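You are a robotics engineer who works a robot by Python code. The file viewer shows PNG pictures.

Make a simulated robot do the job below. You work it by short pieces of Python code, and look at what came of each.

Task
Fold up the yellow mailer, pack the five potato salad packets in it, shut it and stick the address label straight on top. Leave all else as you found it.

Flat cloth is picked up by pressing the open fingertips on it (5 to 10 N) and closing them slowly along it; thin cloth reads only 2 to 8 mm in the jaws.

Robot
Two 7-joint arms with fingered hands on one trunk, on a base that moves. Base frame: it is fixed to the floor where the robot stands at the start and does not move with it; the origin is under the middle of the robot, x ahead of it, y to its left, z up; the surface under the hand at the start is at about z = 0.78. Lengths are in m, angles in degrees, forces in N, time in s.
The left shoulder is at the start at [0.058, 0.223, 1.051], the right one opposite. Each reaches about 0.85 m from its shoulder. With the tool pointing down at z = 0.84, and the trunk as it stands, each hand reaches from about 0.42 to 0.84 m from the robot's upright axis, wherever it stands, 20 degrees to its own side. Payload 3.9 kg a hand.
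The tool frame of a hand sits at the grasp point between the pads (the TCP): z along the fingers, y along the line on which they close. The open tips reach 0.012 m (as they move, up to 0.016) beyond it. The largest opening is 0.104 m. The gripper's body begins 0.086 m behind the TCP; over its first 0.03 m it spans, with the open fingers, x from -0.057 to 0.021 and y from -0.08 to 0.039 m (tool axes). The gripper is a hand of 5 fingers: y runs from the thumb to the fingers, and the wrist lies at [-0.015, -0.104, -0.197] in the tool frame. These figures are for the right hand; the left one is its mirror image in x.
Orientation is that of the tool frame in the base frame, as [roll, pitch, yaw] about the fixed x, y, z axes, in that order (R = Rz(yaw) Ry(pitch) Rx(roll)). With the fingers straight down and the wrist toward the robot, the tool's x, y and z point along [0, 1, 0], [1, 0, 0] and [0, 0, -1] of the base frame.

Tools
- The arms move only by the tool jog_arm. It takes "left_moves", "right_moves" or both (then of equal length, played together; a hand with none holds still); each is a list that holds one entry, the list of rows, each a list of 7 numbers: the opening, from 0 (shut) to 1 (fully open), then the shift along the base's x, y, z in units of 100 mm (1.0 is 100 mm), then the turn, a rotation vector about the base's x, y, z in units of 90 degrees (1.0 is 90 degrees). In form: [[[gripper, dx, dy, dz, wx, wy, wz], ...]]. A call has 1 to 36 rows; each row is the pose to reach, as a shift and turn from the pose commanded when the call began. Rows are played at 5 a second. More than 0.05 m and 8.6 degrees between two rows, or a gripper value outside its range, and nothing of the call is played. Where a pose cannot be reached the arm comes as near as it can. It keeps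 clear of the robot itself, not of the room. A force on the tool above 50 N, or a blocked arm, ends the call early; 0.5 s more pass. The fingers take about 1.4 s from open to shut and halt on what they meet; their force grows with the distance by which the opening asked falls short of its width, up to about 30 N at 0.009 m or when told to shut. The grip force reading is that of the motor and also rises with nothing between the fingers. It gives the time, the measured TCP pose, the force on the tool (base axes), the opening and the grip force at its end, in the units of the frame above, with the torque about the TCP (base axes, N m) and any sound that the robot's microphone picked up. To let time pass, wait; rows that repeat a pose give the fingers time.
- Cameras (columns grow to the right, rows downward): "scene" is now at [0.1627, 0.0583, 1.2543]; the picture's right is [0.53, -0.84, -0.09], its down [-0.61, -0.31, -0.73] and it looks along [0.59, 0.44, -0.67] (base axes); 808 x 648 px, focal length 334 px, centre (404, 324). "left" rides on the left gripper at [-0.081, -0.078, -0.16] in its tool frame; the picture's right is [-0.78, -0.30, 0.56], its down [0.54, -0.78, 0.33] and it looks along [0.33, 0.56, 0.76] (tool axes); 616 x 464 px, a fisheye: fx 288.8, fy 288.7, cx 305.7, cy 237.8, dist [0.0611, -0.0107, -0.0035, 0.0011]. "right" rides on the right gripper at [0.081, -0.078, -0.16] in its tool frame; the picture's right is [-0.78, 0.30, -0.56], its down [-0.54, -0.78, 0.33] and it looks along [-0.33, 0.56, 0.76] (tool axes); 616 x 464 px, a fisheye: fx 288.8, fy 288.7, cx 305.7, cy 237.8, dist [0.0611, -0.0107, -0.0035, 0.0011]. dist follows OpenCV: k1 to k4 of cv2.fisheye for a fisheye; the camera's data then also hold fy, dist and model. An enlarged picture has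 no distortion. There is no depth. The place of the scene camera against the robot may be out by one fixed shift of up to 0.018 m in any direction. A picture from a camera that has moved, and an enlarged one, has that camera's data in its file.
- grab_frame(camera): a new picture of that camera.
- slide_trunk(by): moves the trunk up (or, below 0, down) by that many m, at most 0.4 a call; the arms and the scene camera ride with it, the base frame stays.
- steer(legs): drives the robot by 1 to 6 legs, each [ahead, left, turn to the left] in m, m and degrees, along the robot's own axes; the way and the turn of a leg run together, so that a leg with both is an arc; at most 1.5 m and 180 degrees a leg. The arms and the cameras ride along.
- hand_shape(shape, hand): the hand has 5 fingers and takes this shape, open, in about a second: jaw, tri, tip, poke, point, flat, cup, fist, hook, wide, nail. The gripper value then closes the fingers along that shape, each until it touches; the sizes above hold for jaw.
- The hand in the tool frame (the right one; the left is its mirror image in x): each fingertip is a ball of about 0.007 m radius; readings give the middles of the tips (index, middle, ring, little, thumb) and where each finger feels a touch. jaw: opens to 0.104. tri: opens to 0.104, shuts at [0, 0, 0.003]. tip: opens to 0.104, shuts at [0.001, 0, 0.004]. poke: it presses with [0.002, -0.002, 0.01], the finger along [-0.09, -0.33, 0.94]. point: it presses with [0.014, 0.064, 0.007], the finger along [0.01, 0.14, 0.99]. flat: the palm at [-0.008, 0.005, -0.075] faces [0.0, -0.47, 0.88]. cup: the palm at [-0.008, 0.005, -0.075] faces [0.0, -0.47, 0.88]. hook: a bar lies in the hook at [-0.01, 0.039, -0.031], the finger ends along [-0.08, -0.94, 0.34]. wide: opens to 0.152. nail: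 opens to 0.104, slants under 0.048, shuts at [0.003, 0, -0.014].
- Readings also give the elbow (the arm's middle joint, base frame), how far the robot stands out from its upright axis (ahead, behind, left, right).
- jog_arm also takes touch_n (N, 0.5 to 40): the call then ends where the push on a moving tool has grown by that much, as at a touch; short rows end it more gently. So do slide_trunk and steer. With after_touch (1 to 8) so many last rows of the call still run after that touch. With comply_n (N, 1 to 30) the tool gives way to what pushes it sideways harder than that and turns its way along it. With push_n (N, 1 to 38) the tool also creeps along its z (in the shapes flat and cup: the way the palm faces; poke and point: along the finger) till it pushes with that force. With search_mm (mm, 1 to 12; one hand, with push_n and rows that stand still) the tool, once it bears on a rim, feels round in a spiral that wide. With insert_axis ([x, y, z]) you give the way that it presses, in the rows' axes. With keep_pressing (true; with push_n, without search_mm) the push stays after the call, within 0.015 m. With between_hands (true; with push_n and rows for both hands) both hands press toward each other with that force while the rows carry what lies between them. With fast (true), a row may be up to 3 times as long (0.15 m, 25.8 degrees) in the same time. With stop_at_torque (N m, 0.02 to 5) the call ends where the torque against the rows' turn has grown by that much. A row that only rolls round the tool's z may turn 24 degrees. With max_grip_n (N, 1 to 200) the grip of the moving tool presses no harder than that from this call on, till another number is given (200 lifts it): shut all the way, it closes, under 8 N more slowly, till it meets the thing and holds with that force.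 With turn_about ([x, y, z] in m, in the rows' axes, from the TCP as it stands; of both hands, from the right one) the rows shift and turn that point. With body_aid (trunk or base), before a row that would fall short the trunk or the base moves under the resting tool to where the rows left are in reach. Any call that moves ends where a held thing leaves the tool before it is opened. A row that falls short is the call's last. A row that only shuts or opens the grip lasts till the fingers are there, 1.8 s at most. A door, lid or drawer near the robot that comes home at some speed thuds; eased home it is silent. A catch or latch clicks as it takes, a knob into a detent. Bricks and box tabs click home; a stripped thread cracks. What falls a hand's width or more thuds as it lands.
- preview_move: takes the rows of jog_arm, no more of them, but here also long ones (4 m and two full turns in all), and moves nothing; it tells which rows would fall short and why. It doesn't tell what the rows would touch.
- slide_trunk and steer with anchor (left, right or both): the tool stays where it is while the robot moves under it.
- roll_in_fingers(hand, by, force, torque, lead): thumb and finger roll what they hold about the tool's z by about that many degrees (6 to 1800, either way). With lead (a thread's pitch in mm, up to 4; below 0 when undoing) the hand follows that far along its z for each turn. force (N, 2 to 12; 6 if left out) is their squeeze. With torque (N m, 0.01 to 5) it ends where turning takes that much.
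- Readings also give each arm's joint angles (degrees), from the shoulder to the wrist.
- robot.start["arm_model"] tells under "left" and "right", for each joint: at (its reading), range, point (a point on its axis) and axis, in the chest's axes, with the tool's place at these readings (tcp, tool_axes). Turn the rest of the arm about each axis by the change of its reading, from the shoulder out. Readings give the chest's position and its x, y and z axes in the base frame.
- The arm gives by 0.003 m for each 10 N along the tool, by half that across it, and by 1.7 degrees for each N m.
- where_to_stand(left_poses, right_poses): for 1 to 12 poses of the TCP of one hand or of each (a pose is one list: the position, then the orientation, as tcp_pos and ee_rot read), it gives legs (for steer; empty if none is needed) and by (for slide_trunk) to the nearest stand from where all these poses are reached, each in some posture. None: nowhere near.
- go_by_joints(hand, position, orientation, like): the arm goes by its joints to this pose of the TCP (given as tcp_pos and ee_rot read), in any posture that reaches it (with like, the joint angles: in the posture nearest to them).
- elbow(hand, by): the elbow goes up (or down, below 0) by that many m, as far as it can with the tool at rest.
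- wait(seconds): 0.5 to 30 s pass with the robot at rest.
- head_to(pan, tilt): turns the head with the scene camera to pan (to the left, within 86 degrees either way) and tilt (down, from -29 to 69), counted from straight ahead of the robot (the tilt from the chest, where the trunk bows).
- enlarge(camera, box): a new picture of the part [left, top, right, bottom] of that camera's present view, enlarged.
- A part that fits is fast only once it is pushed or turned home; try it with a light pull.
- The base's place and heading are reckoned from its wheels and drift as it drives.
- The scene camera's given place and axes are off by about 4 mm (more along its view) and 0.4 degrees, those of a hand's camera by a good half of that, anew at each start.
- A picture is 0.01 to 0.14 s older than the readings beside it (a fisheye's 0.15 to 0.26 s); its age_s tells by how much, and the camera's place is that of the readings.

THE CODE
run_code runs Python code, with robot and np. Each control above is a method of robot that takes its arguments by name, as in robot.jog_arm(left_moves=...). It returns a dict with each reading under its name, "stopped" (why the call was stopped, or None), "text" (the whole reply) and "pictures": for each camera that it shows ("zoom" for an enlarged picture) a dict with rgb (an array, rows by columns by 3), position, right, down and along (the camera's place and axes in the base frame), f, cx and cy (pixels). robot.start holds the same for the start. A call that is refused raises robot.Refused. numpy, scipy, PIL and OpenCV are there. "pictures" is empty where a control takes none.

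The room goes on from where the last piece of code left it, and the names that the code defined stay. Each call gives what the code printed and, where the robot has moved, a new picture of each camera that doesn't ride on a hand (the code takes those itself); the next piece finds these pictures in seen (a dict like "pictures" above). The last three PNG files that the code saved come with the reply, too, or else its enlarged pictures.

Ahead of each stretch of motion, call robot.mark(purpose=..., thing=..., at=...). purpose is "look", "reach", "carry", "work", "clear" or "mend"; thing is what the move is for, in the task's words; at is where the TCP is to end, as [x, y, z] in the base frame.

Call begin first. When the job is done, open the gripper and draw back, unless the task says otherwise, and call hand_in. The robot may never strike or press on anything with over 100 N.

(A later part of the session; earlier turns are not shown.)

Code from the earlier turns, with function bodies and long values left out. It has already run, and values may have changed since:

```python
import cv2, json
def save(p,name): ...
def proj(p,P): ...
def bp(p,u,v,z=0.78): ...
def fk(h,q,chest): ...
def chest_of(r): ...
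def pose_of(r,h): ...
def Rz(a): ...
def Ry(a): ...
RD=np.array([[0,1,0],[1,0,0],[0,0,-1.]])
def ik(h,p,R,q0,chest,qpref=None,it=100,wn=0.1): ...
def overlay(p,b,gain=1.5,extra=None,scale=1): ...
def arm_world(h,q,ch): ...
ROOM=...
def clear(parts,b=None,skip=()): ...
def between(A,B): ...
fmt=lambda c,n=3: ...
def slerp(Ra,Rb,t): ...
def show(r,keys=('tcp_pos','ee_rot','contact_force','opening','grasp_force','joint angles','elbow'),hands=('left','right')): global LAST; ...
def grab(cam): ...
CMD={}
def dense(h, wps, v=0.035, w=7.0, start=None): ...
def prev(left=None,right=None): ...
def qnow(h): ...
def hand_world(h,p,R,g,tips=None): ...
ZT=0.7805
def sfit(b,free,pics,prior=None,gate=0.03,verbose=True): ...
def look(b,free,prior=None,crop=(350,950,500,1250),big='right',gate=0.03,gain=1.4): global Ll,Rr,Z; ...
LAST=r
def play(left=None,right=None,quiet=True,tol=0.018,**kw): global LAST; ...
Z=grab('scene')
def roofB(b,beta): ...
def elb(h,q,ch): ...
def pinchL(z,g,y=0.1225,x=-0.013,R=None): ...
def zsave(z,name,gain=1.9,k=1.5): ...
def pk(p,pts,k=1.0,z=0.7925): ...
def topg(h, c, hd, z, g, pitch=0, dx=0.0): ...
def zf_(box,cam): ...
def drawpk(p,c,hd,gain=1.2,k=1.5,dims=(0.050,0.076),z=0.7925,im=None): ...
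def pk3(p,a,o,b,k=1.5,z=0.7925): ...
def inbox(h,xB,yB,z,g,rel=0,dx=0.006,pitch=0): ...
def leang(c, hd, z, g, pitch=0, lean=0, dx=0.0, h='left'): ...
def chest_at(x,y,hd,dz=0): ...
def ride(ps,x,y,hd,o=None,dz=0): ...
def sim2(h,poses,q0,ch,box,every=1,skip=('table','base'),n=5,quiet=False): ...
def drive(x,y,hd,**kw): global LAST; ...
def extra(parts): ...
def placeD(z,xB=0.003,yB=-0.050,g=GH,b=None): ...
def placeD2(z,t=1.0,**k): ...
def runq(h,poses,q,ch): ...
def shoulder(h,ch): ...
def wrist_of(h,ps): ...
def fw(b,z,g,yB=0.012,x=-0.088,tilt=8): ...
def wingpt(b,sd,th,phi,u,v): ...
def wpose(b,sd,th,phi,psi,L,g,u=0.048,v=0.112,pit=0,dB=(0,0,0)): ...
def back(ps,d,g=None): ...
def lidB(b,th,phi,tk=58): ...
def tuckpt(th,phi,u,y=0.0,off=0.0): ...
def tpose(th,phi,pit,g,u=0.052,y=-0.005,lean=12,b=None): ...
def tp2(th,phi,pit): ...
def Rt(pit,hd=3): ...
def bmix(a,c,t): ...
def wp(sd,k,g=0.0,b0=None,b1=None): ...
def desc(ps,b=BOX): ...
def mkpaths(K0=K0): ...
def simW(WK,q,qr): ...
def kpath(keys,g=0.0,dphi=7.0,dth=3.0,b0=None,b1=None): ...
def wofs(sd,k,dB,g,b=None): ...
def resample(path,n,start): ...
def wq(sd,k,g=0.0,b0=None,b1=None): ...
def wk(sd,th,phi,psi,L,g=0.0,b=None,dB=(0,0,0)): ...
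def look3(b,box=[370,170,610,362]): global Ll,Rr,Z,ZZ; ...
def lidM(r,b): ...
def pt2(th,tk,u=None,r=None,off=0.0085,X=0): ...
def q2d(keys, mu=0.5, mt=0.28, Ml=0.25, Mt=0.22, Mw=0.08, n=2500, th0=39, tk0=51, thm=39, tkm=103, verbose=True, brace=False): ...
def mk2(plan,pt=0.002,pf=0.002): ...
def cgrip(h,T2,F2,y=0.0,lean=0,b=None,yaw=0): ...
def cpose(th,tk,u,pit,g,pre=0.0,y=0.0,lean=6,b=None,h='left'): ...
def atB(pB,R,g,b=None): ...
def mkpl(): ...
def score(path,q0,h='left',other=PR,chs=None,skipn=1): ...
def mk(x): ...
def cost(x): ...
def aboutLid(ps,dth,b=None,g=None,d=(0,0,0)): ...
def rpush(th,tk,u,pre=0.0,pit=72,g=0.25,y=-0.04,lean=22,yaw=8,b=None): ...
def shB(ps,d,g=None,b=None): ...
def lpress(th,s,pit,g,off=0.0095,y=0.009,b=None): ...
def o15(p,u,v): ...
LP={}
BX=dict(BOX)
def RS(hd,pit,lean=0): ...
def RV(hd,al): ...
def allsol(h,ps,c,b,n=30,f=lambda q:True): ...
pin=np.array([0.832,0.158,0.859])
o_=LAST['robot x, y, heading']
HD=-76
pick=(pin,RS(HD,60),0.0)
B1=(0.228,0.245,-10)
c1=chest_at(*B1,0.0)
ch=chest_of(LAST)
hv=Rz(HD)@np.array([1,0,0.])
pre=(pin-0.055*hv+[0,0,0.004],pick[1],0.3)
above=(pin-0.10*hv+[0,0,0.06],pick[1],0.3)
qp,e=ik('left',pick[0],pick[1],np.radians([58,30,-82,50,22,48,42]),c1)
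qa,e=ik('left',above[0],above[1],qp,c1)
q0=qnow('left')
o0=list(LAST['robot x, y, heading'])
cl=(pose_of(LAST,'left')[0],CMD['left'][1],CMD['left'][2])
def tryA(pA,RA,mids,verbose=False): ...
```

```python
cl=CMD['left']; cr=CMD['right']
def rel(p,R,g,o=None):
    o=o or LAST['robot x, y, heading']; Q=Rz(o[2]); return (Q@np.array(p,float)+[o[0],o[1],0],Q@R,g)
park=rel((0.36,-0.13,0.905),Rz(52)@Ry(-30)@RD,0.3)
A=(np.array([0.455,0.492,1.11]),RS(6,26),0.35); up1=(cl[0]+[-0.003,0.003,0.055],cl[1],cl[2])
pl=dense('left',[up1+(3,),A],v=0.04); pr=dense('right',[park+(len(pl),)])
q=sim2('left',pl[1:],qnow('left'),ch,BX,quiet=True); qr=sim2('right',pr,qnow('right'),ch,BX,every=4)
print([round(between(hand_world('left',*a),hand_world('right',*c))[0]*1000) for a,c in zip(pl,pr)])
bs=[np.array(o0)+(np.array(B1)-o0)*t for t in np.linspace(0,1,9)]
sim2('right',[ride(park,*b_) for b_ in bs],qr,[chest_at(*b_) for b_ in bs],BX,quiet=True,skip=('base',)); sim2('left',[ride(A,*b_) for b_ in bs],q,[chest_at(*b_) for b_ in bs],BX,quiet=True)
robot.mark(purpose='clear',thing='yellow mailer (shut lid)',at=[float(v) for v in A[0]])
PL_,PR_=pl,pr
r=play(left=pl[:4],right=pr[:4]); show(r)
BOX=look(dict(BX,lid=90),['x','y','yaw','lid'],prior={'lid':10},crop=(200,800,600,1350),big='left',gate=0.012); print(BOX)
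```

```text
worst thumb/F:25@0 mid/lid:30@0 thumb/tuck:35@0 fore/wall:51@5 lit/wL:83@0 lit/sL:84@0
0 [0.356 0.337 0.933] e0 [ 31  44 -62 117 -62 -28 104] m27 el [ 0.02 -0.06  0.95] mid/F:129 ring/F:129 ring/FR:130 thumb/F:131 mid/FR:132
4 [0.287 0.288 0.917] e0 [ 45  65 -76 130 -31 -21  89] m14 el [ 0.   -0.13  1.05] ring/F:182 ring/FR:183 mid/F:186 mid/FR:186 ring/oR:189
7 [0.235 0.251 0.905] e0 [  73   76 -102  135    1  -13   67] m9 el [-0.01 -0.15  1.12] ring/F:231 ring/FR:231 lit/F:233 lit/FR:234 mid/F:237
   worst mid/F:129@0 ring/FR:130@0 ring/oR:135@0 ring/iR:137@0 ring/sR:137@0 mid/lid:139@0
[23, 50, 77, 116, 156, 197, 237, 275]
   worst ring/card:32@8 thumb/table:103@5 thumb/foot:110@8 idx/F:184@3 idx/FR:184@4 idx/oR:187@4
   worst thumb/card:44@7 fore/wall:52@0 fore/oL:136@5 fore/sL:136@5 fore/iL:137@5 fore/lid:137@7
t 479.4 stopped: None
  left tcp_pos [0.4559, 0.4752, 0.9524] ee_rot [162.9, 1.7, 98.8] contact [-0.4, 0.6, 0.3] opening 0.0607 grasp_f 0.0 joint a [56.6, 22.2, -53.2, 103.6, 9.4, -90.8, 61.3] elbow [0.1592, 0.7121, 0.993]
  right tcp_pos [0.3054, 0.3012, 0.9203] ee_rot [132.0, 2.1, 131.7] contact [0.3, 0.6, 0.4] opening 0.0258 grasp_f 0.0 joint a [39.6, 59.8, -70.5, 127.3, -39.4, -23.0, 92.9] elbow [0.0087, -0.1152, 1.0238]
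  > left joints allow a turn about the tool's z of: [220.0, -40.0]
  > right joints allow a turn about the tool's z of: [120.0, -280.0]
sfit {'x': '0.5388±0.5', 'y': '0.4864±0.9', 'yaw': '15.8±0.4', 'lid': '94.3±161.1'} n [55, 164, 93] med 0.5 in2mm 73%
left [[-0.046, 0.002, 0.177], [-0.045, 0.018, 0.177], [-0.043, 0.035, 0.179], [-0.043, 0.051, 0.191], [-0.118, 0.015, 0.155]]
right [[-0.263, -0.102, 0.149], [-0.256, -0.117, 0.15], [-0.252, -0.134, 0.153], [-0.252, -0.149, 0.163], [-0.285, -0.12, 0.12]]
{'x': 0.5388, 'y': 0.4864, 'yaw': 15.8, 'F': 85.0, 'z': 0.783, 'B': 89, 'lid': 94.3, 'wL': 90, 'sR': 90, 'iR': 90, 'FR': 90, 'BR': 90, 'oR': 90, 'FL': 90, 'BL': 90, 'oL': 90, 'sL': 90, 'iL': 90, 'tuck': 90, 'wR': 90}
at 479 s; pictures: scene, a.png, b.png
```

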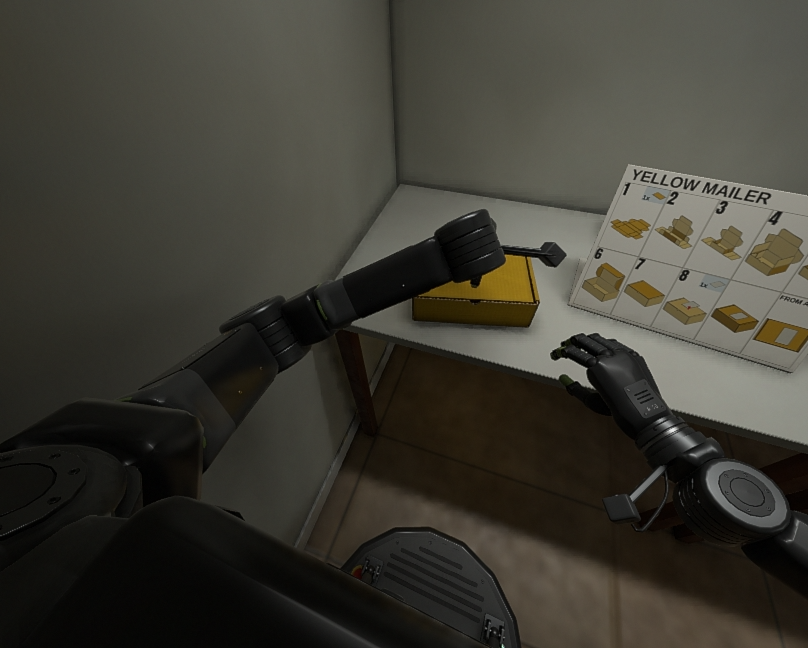

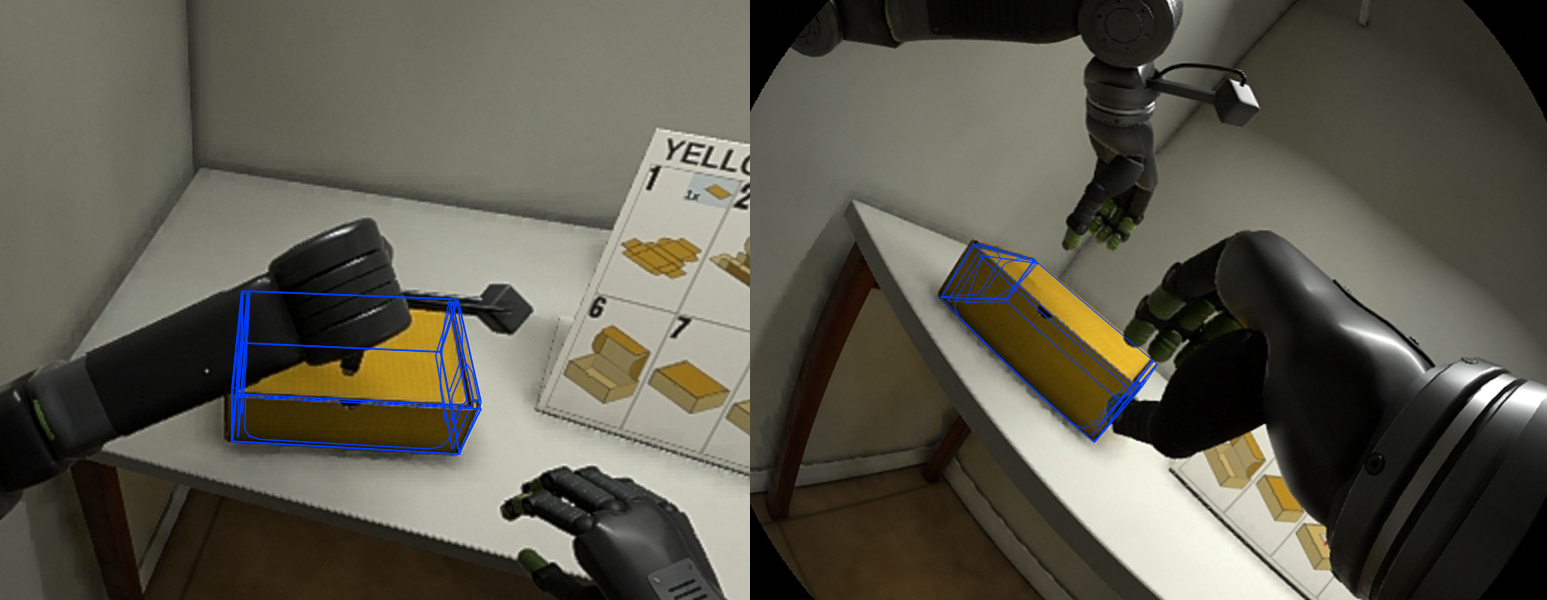

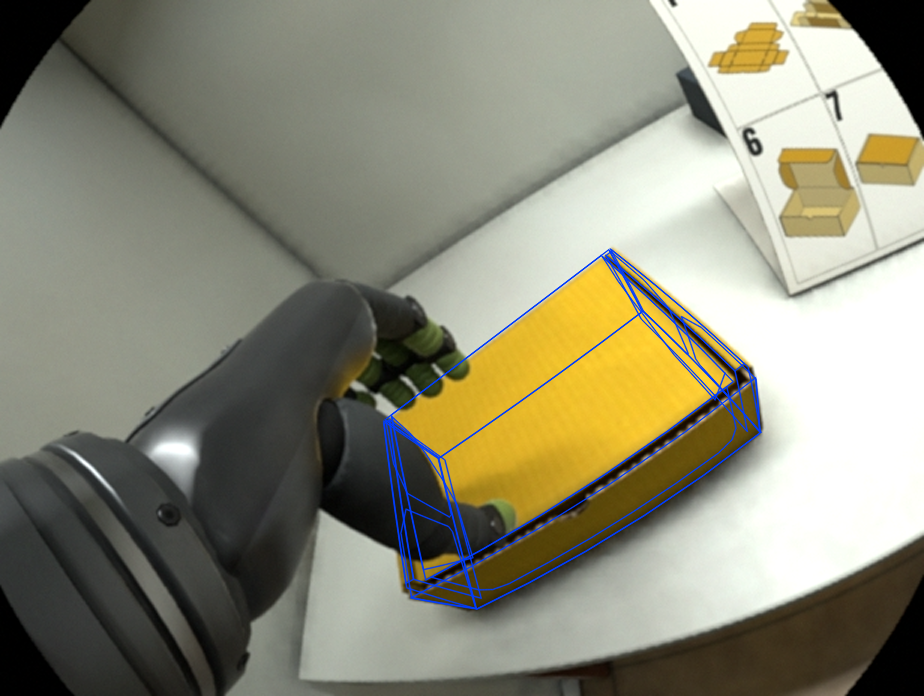

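```python
z1=zf_([250,150,530,430],'left'); z2=zf_([130,170,340,380],'right'); z3=zf_([395,230,555,350],'scene')
zsave(z1,'a.png',1.2,1.8); zsave(z2,'b.png',1.8,1.8); zsave(z3,'c.png',1.5,1.4)
```

```text
at 479 s; pictures: a.png, b.png, c.png
```

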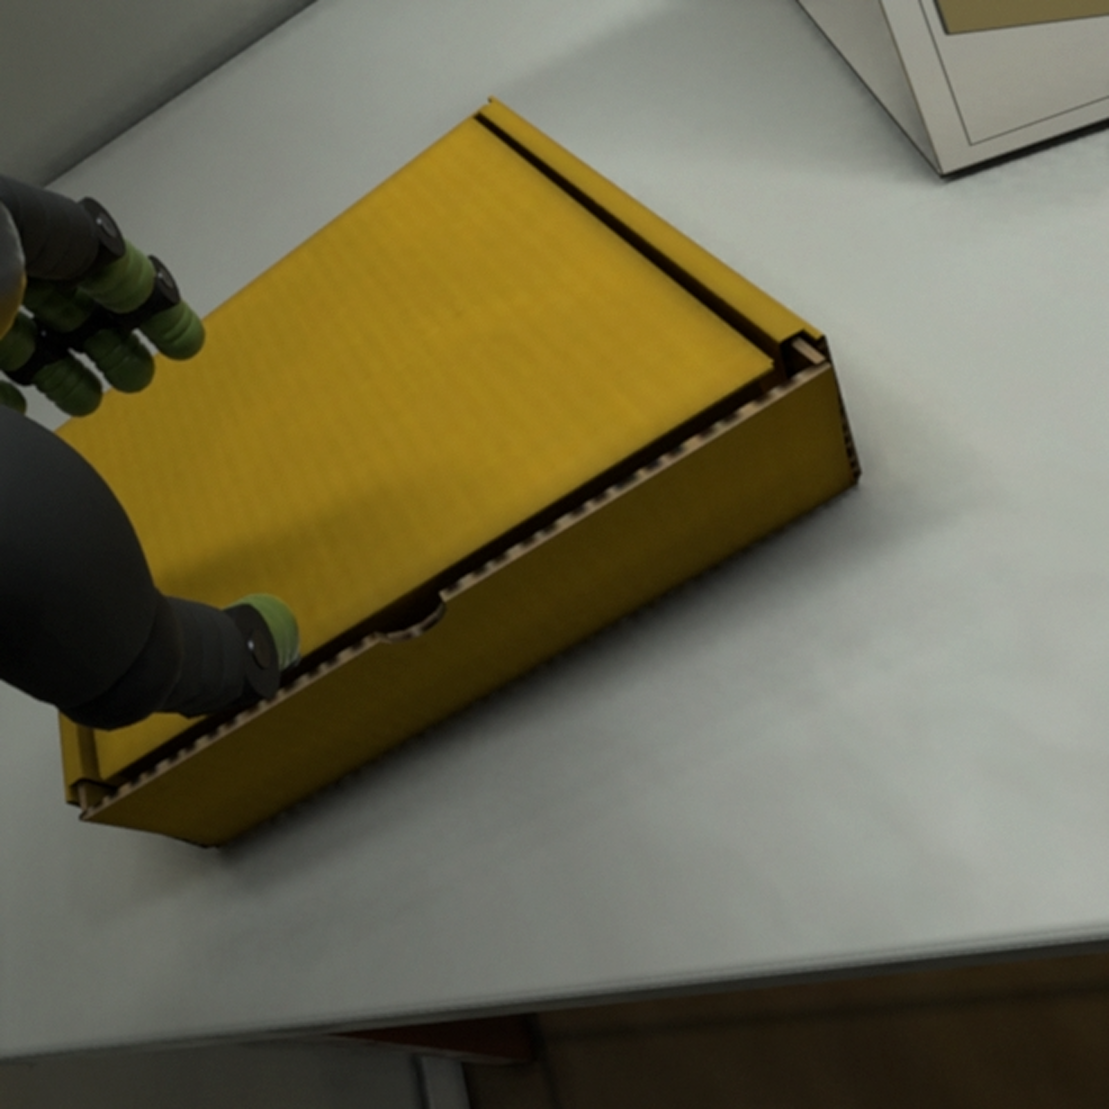

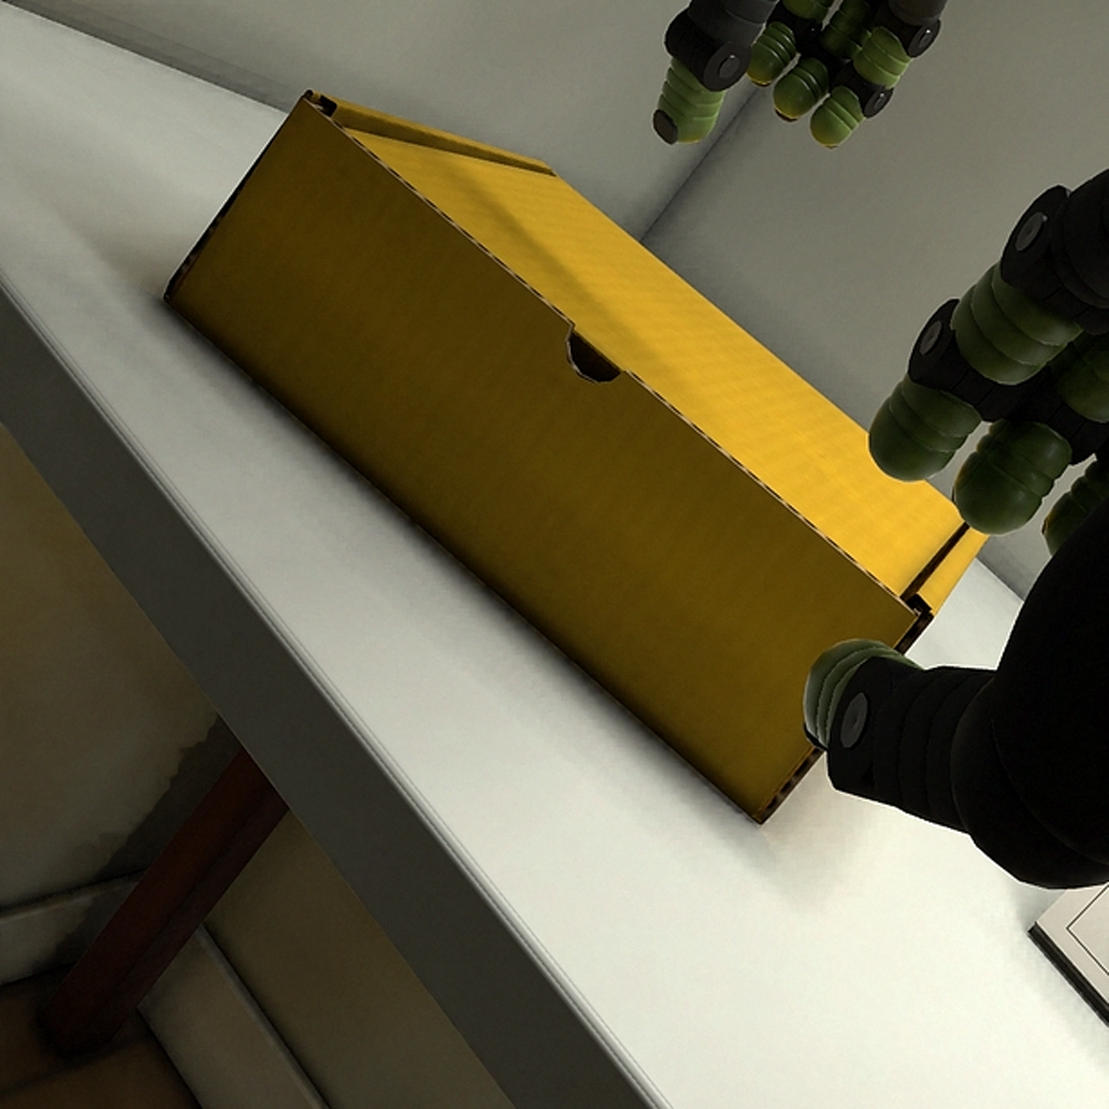

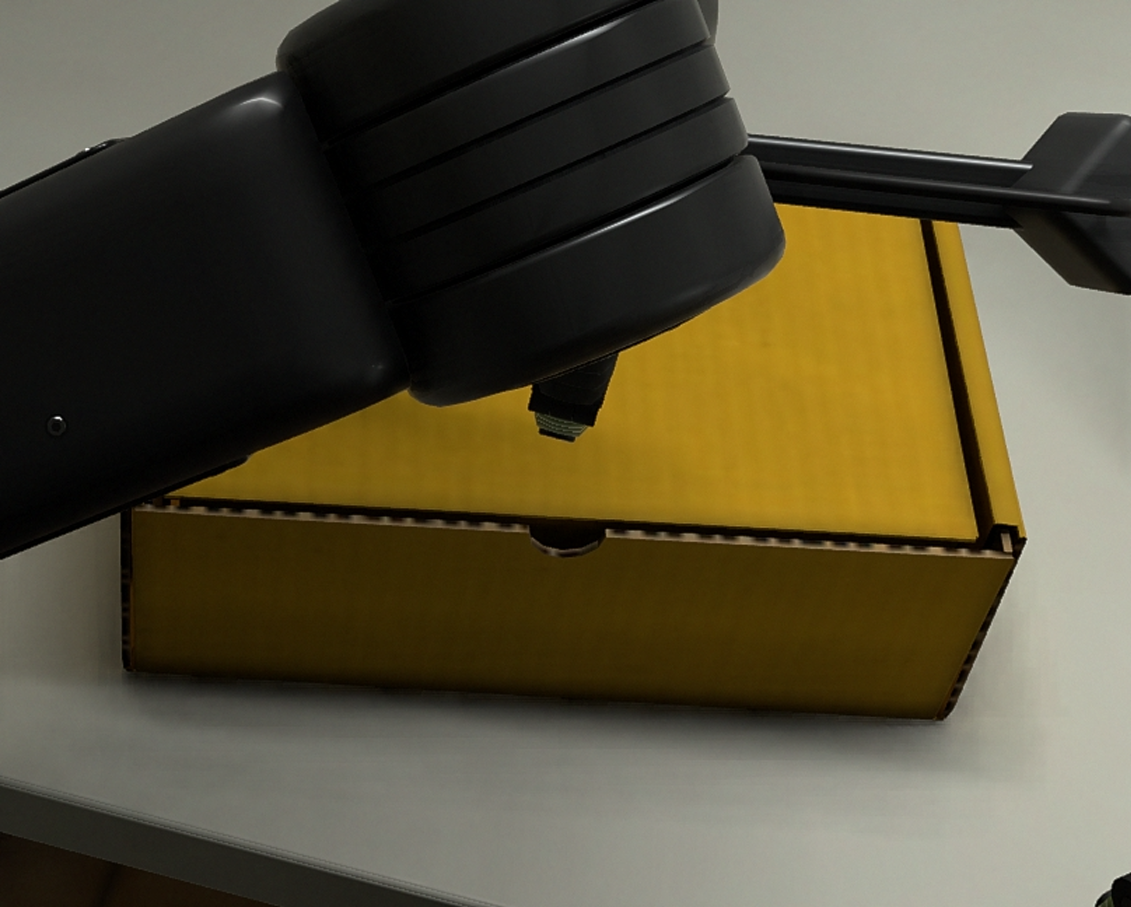

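```python
BX=dict(BOX,lid=91.5)
park=rel((0.35,-0.185,0.92),Rz(52)@Ry(-32)@RD,0.3)
pl=dense('left',[A+(5,)]); pr=dense('right',[park+(5,)])
qr=sim2('right',pr,qnow('right'),chest_of(LAST),BX,every=9,n=2)
sim2('right',[ride(park,*b_) for b_ in bs],qr,[chest_at(*b_) for b_ in bs],BX,quiet=True,skip=('base',))
robot.mark(purpose='reach',thing='address label',at=[float(v) for v in pin])
r=play(left=pl,right=pr); show(r)
o0=list(LAST['robot x, y, heading']); bs=[np.array(o0)+(np.array(B1)-o0)*t for t in np.linspace(0,1,9)]
for h in ('left','right'):
    ps=pose_of(LAST,h)+(CMD[h][2],); sim2(h,[ride(ps,*b_) for b_ in bs],qnow(h),[chest_at(*b_) for b_ in bs],BX,quiet=True,skip=('base',))
Z=grab('scene'); Ll=grab('left'); Rr=grab('right'); PRE={'Z':Z,'L':Ll,'R':Rr}
BX=sfit(BX,['x','y','yaw'],[Z,Ll,Rr],gate=0.012); save(overlay(Ll,BX,1.3,scale=1.8),'a.png')
```

```text
0 [0.288 0.28  0.921] e0 [ 42  66 -72 130 -35 -19  93] m14 el [-0.01 -0.13  1.05] ring/F:188 ring/FR:189
4 [0.224 0.196 0.92 ] e0 [  73   88 -101  134  -32    1   99] m10 el [-0.08 -0.17  1.15] ring/F:271 ring/FR:272
   worst ring/F:188@0 ring/FR:189@0 ring/oR:195@0 ring/sR:198@0 ring/iR:199@0 ring/lid:201@0
   worst ring/card:53@8 thumb/table:117@5 thumb/foot:132@8 idx/F:239@3 idx/FR:240@3 idx/oR:244@3
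  [left is [-4. -3.  1.] mm off its aim]
t 481.4 stopped: None
  left tcp_pos [0.4514, 0.4895, 1.111] ee_rot [154.2, -0.2, 95.6] contact [0.3, -0.3, 0.5] opening 0.0376 grasp_f 0.1 joint a [71.6, 23.1, -48.0, 109.3, 16.3, -100.0, 53.3] elbow [0.1908, 0.7174, 1.0654]
  right tcp_pos [0.2241, 0.1976, 0.9225] ee_rot [147.6, -0.1, 141.8] contact [-0.1, 0.0, -0.3] opening 0.0315 grasp_f 0.0 joint a [55.3, 88.2, -83.1, 134.3, -26.4, 1.6, 92.6] elbow [-0.0764, -0.1636, 1.1447]
  > left joints allow a turn about the tool's z of: [220.0, -30.0]
  > right joints allow a turn about the tool's z of: [30.0, -220.0]
   worst thumb/card:43@7 fore/wall:52@0 fore/oL:139@5 fore/sL:139@5 fore/iL:139@5 fore/lid:140@8
   worst ring/card:54@8 thumb/table:120@5 thumb/foot:134@8 idx/F:239@3 idx/FR:239@3 idx/oR:244@3
sfit {'x': '0.5366±0.8', 'y': '0.4903±0.8', 'yaw': '15.4±0.6'} n [122, 157, 59] med 1.5 in2mm 63%
at 481 s; pictures: scene, a.png
```

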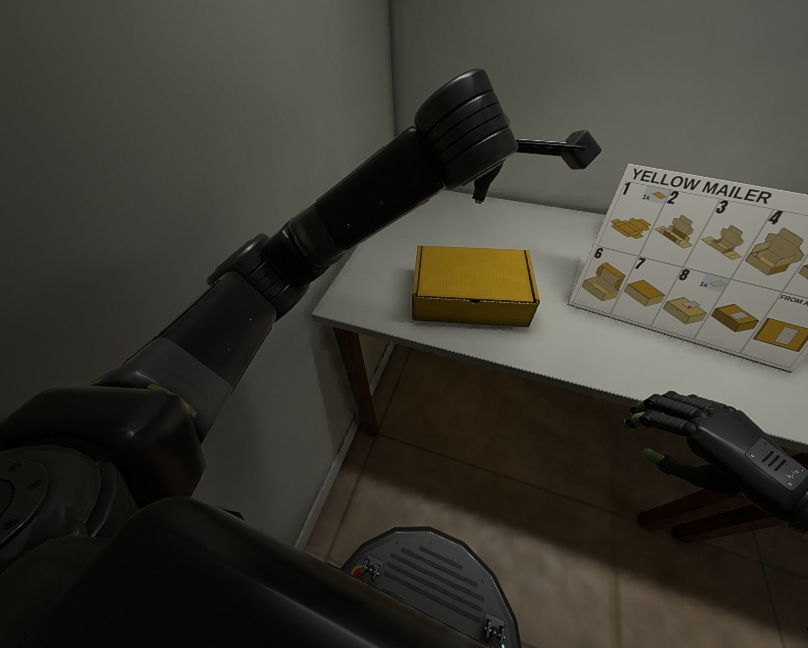

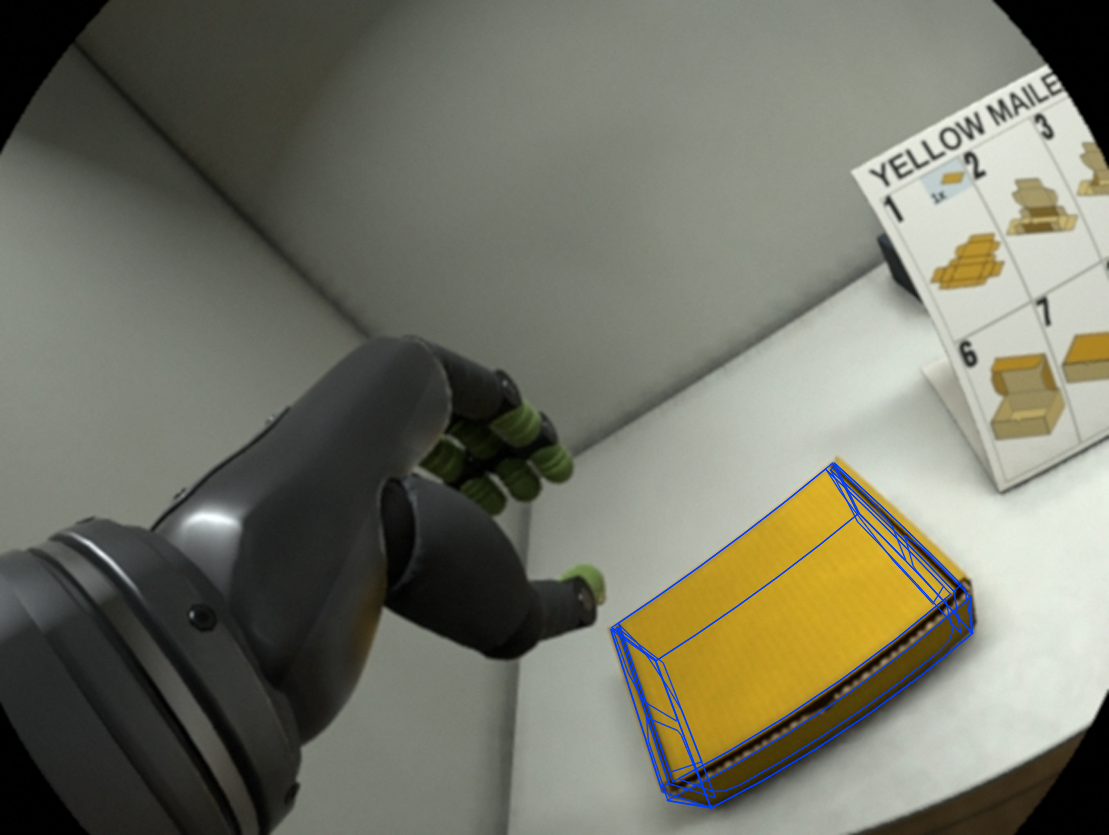

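```python
r=drive(*B1); show(r)
Z=grab('scene'); Ll=grab('left'); Rr=grab('right'); LA={'Z':Z,'L':Ll,'R':Rr}
BX2=sfit(BX,['x','y','yaw'],[Z,Rr],gate=0.02)
NRp=LP['NL']+LP['FR']-LP['FL']; pts=[LP['FL'],LP['FR'],LP['NL'],NRp]+list(ROOM['card'])
save(overlay(Ll,BX2,1.3,extra=pts,scale=1.8),'a.png'); save(overlay(Z,BX2,1.3,extra=pts,scale=1.5),'b.png')
```

```text
base [0.225, 0.2518, -10.1] stopped None []
t 484.3 stopped: None
  left tcp_pos [0.8144, 0.2583, 1.1109] ee_rot [154.1, -0.3, 86.1] contact [0.7, 0.6, 0.1] opening 0.0375 grasp_f 0.0 joint a [71.6, 23.0, -48.0, 109.3, 16.3, -99.9, 53.3] elbow [0.5978, 0.5286, 1.0639]
  right tcp_pos [0.5404, 0.0075, 0.922] ee_rot [147.5, 0.0, 132.0] contact [0.4, -0.3, 0.1] opening 0.0315 grasp_f 0.0 joint a [55.4, 88.2, -83.2, 134.3, -26.6, 1.6, 92.8] elbow [0.1779, -0.2973, 1.1487]
sfit {'x': '0.5355±0.9', 'y': '0.4886±1.9', 'yaw': '14.0±0.6'} n [132, 103] med 2.6 in2mm 40%
at 484 s; pictures: scene, a.png, b.png
```

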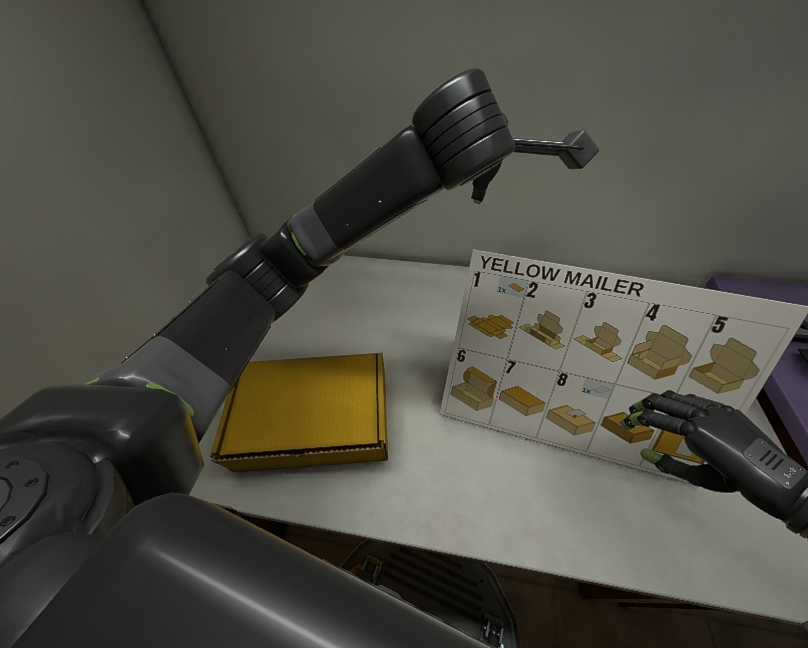

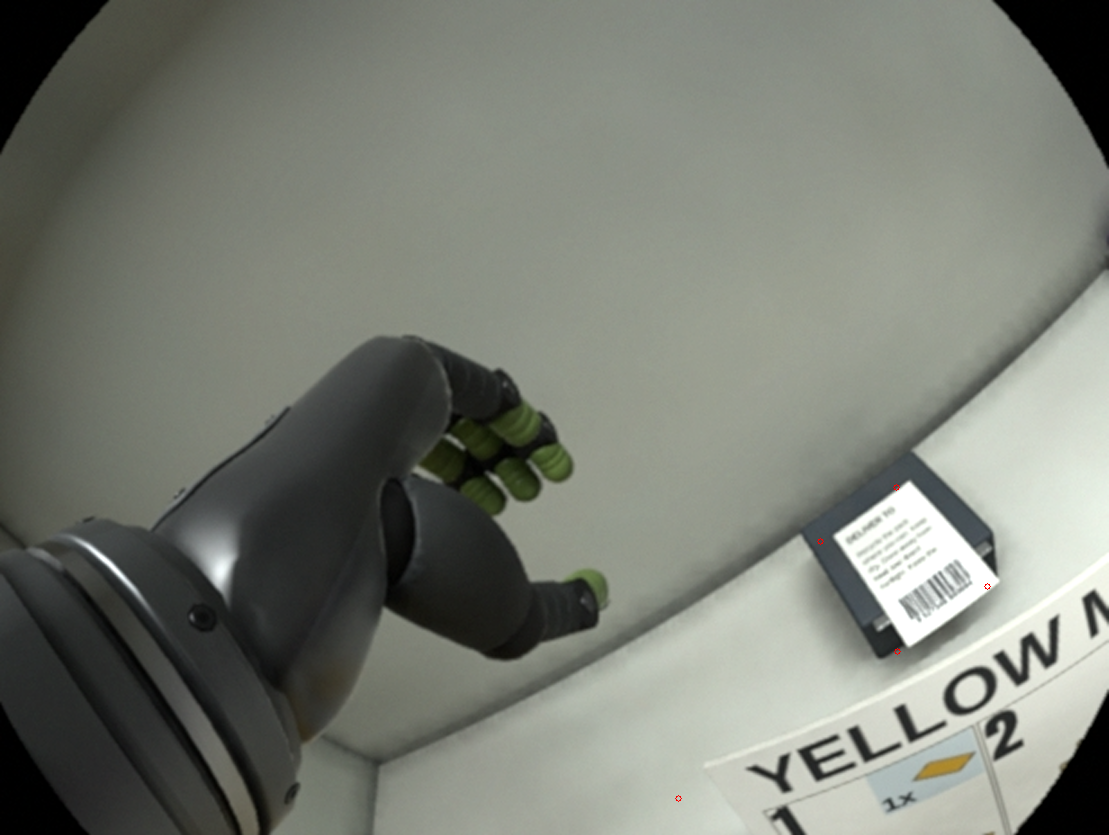

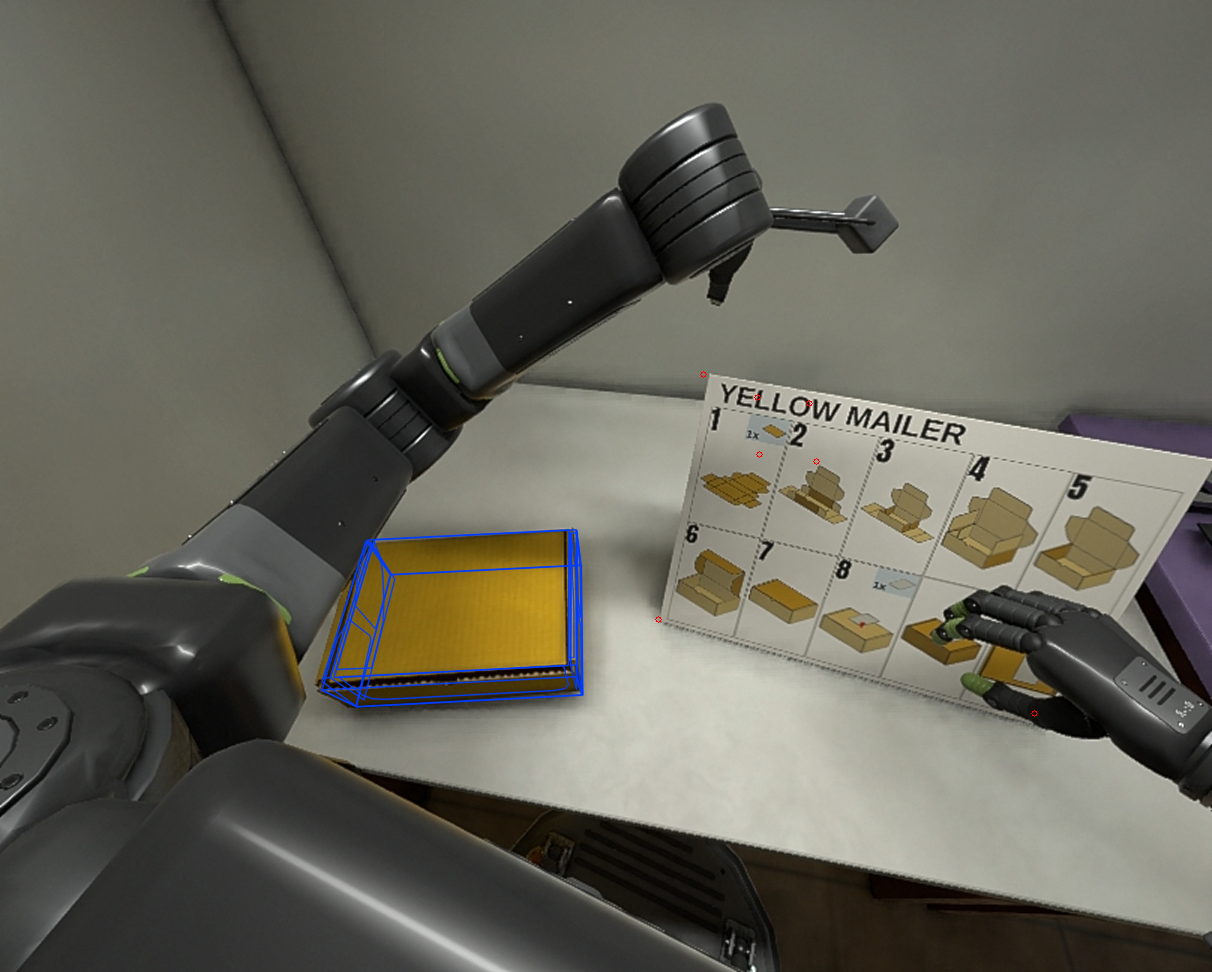

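```python
zl=zf_([430,235,580,385],'left'); LA['z']=zl
def quad(p,thr=None,seed=None):
    g=cv2.cvtColor(p['rgb'],cv2.COLOR_RGB2GRAY); return g
zsave(zl,'a.png',1.0,1.8); g=quad(zl); print(np.percentile(g,[10,50,80,90,97]))
```

```text
[ 45. 126. 139. 148. 172.]
at 484 s; pictures: a.png
```

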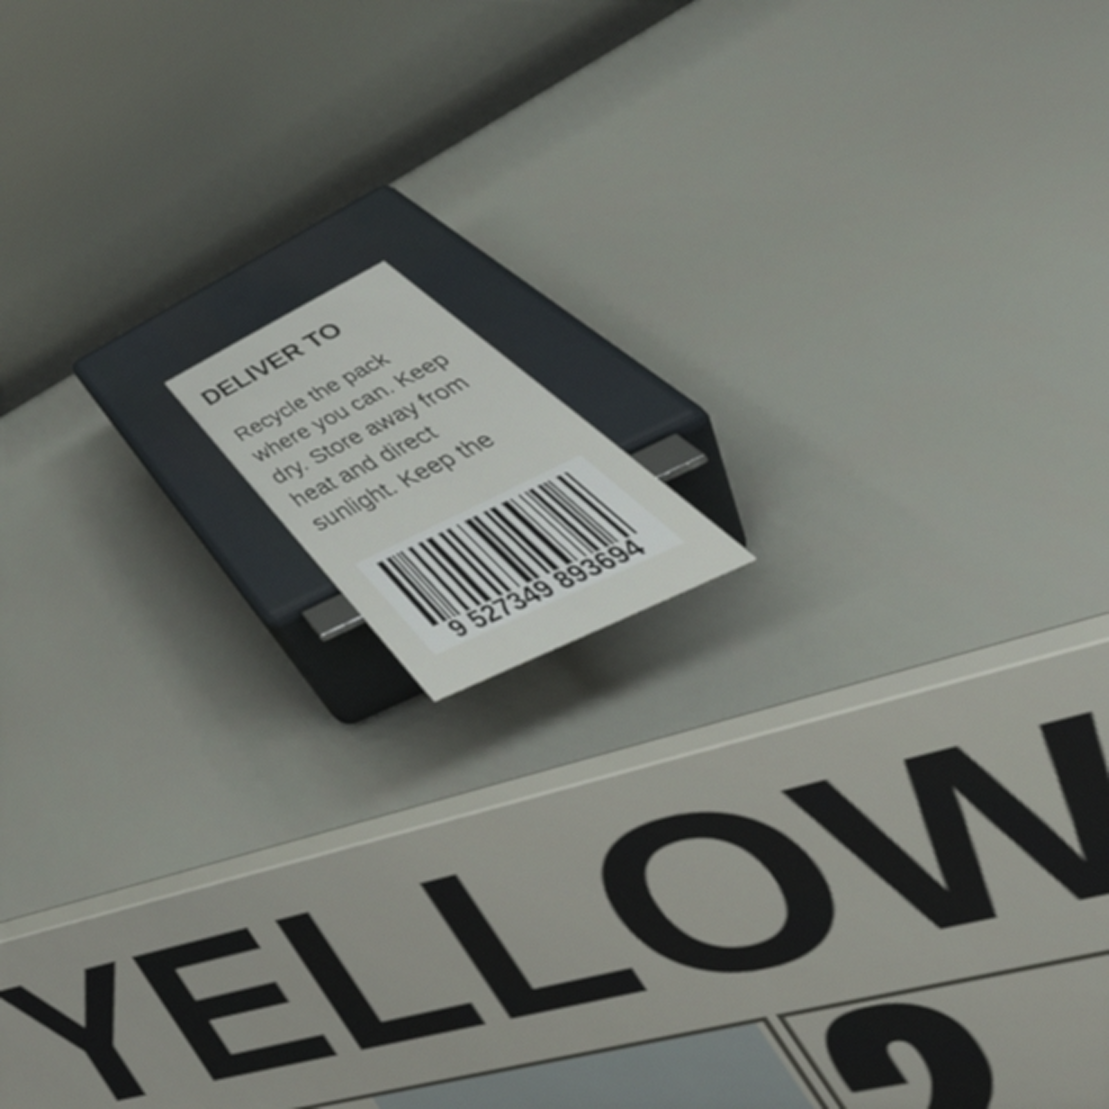

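```python
def ok_(p,u,v,k=1.8): return (p,(u+0.5)/k-0.5,(v+0.5)/k-0.5)
OB={'FL':[ok_(zl,164,382)],'FR':[ok_(zl,384,261)],'NL':[ok_(zl,437,702)],'NR':[ok_(zl,756,558)],'lipL':[ok_(zl,322,639)],'lipR':[ok_(zl,707,460)],'dBotNL':[ok_(zl,345,723)]}
LQ={k:bp(*v[0],z=0.858 if k[0] in 'FN' else (0.855 if k[0]=='l' else ZT)) for k,v in OB.items()}
for k,v in LQ.items(): print(k,np.round(v,4))
print(np.linalg.norm(LQ['FL']-LQ['NL']),np.linalg.norm(LQ['FR']-LQ['NR']),np.linalg.norm(LQ['FL']-LQ['FR']),np.linalg.norm(LQ['NL']-LQ['NR']),np.degrees(np.arctan2(*(LQ['FL']-LQ['NL']+LQ['FR']-LQ['NR'])[[1,0]])))
print('card top-left',np.round(bp(*ok_(Ll,705,766),z=1.049),3))
ch=chest_of(LAST); BX=dict(BX,y=0.486,x=0.537)
pin=LQ['NL']+[0.011,-0.012,0]; HD=-77; hv=Rz(HD)@np.array([1,0,0.]); pick=(pin,RS(HD,60),0.0)
pre=(pin-0.042*hv+[0,0,0.003],pick[1],0.3); A1=CMD['left']
pl=dense('left',[(np.array([0.83,0.28,1.04]),slerp(A1[1],pick[1],0.45),0.33),(np.array([0.825,0.235,0.925]),slerp(A1[1],pick[1],0.93),0.3),pre],v=0.035)
q=sim2('left',pl+[pick],qnow('left'),ch,BX,every=2,skip=('base',),n=4); prev(left=pl+[pick])
```

```text
FL [0.9318 0.1645 0.858 ]
FR [0.9323 0.0887 0.858 ]
NL [0.8172 0.1629 0.858 ]
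NR [0.8187 0.0877 0.858 ]
lipL [0.8421 0.1753 0.855 ]
lipR [0.843  0.0761 0.855 ]
dBotNL [0.853  0.1837 0.7805]
0.11465699908564964 0.11361332541697557 0.07572162948304573 0.0751511356632357 0.6467662933830527
card top-left [0.737 0.251 1.049]
0 [0.817 0.262 1.099] e0 [ 67  27 -46 112  18 -91  52] m24 el [0.58 0.55 1.05] thumb/card:54 wrist/card:105 palm/card:111 idx/card:114
2 [0.822 0.269 1.075] e0 [ 59  35 -43 115  22 -72  48] m29 el [0.55 0.6  1.02] thumb/card:43 wrist/card:84 palm/card:87 fore/iL:98
4 [0.827 0.276 1.052] e0 [ 52  42 -41 113  29 -51  41] m31 el [0.52 0.64 1.01] thumb/card:45 palm/card:75 wrist/card:78 idx/card:86
6 [0.829 0.272 1.021] e0 [ 49  47 -45 107  41 -27  29] m37 el [0.5  0.66 1.01] thumb/card:53 palm/card:63 idx/card:68 wrist/card:76
8 [0.827 0.258 0.982] e0 [ 69  53 -81  97  65   6  15] m47 el [0.52 0.67 1.08] palm/card:55 idx/card:57 thumb/card:62 mid/card:77
10 [0.826 0.242 0.944] e0 [  80   46 -107   82   51   33   32] m40 el [0.56 0.64 1.11] thumb/disp:64 palm/card:70 idx/card:71 thumb/card:83
12 [0.823 0.221 0.904] e0 [  76   37 -110   68   46   48   36] m37 el [0.58 0.6  1.08] thumb/disp:26 mid/disp:44 cam/oR:46 cam/B:46
14 [0.819 0.192 0.861] e0 [  71   29 -110   55   44   56   36] m37 el [0.58 0.55 1.05] ring/disp:4 mid/disp:8 lit/disp:12 thumb/disp:21
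15 [0.828 0.151 0.858] e0 [  70   22 -110   48   45   55   38] m37 el [0.59 0.51 1.04] ring/disp:-7 lit/disp:-5 mid/disp:-3 thumb/disp:10
   worst ring/disp:-7@15 cam/B:30@14 cam/BR:30@14 cam/oR:30@14 cam/sR:32@14 wrist/table:34@15
every row is in reach
at 484 s; pictures: scene
```

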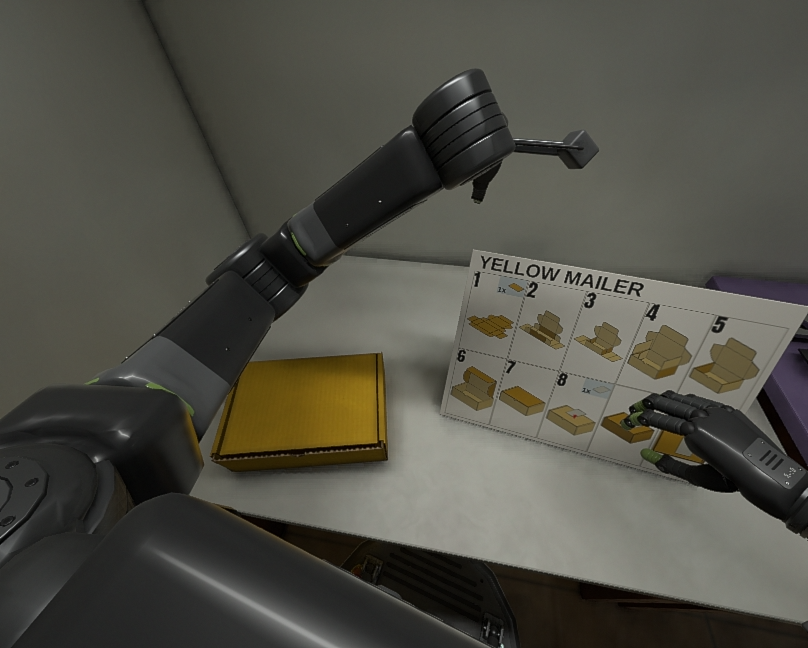

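```python
robot.mark(purpose='reach',thing='address label',at=[float(v) for v in pin])
r=play(left=pl[:12]); show(r,hands=('left',))
q=sim2('left',pl[12:]+[pick],qnow('left'),chest_of(LAST),BX,every=9,skip=('base',),n=5)
Ll=grab('left'); LBb={'L':Ll}; save(overlay(Ll,BX,1.3,extra=list(LQ.values()),scale=1.8),'a.png')
uv=proj(Ll,np.array([LQ[k] for k in ('FL','FR','NL','NR','dBotNL')])); c=uv.mean(0); w=max(np.ptp(uv,axis=0).max()*0.65,60); print(np.round(uv))
box=[int(max(0,c[0]-w)),int(max(0,c[1]-w)),int(min(615,c[0]+w)),int(min(463,c[1]+w))]; z2=zf_(box,'left'); LBb['z']=z2; zsave(z2,'b.png',1.2,1.8)
```

```text
t 487.7 stopped: None
  left tcp_pos [0.8235, 0.2368, 0.9258] ee_rot [122.1, 1.4, 17.9] contact [0.1, -1.0, 0.2] opening 0.0327 grasp_f 0.1 joint a [76.0, 42.1, -104.4, 73.5, 41.4, 42.2, 38.8] elbow [0.5651, 0.6248, 1.0848]
  > left joints allow a turn about the tool's z of: [210.0, -30.0]
0 [0.823 0.221 0.904] e0 [  74   38 -105   67   41   46   39] m42 el [0.57 0.6  1.07] thumb/disp:26 mid/disp:44 cam/oR:46 cam/B:46 ring/disp:46
3 [0.828 0.151 0.858] e0 [  68   22 -105   47   40   54   40] m42 el [0.58 0.52 1.03] ring/disp:-7 lit/disp:-5 mid/disp:-3 thumb/disp:10 idx/disp:14
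   worst ring/disp:-7@3 cam/B:30@2 cam/BR:30@2 cam/oR:30@2 cam/sR:32@2 wrist/table:34@3
[[313. 347.]
 [343. 315.]
 [401. 317.]
 [419. 283.]
 [400. 403.]]
at 488 s; pictures: scene, a.png, b.png
```

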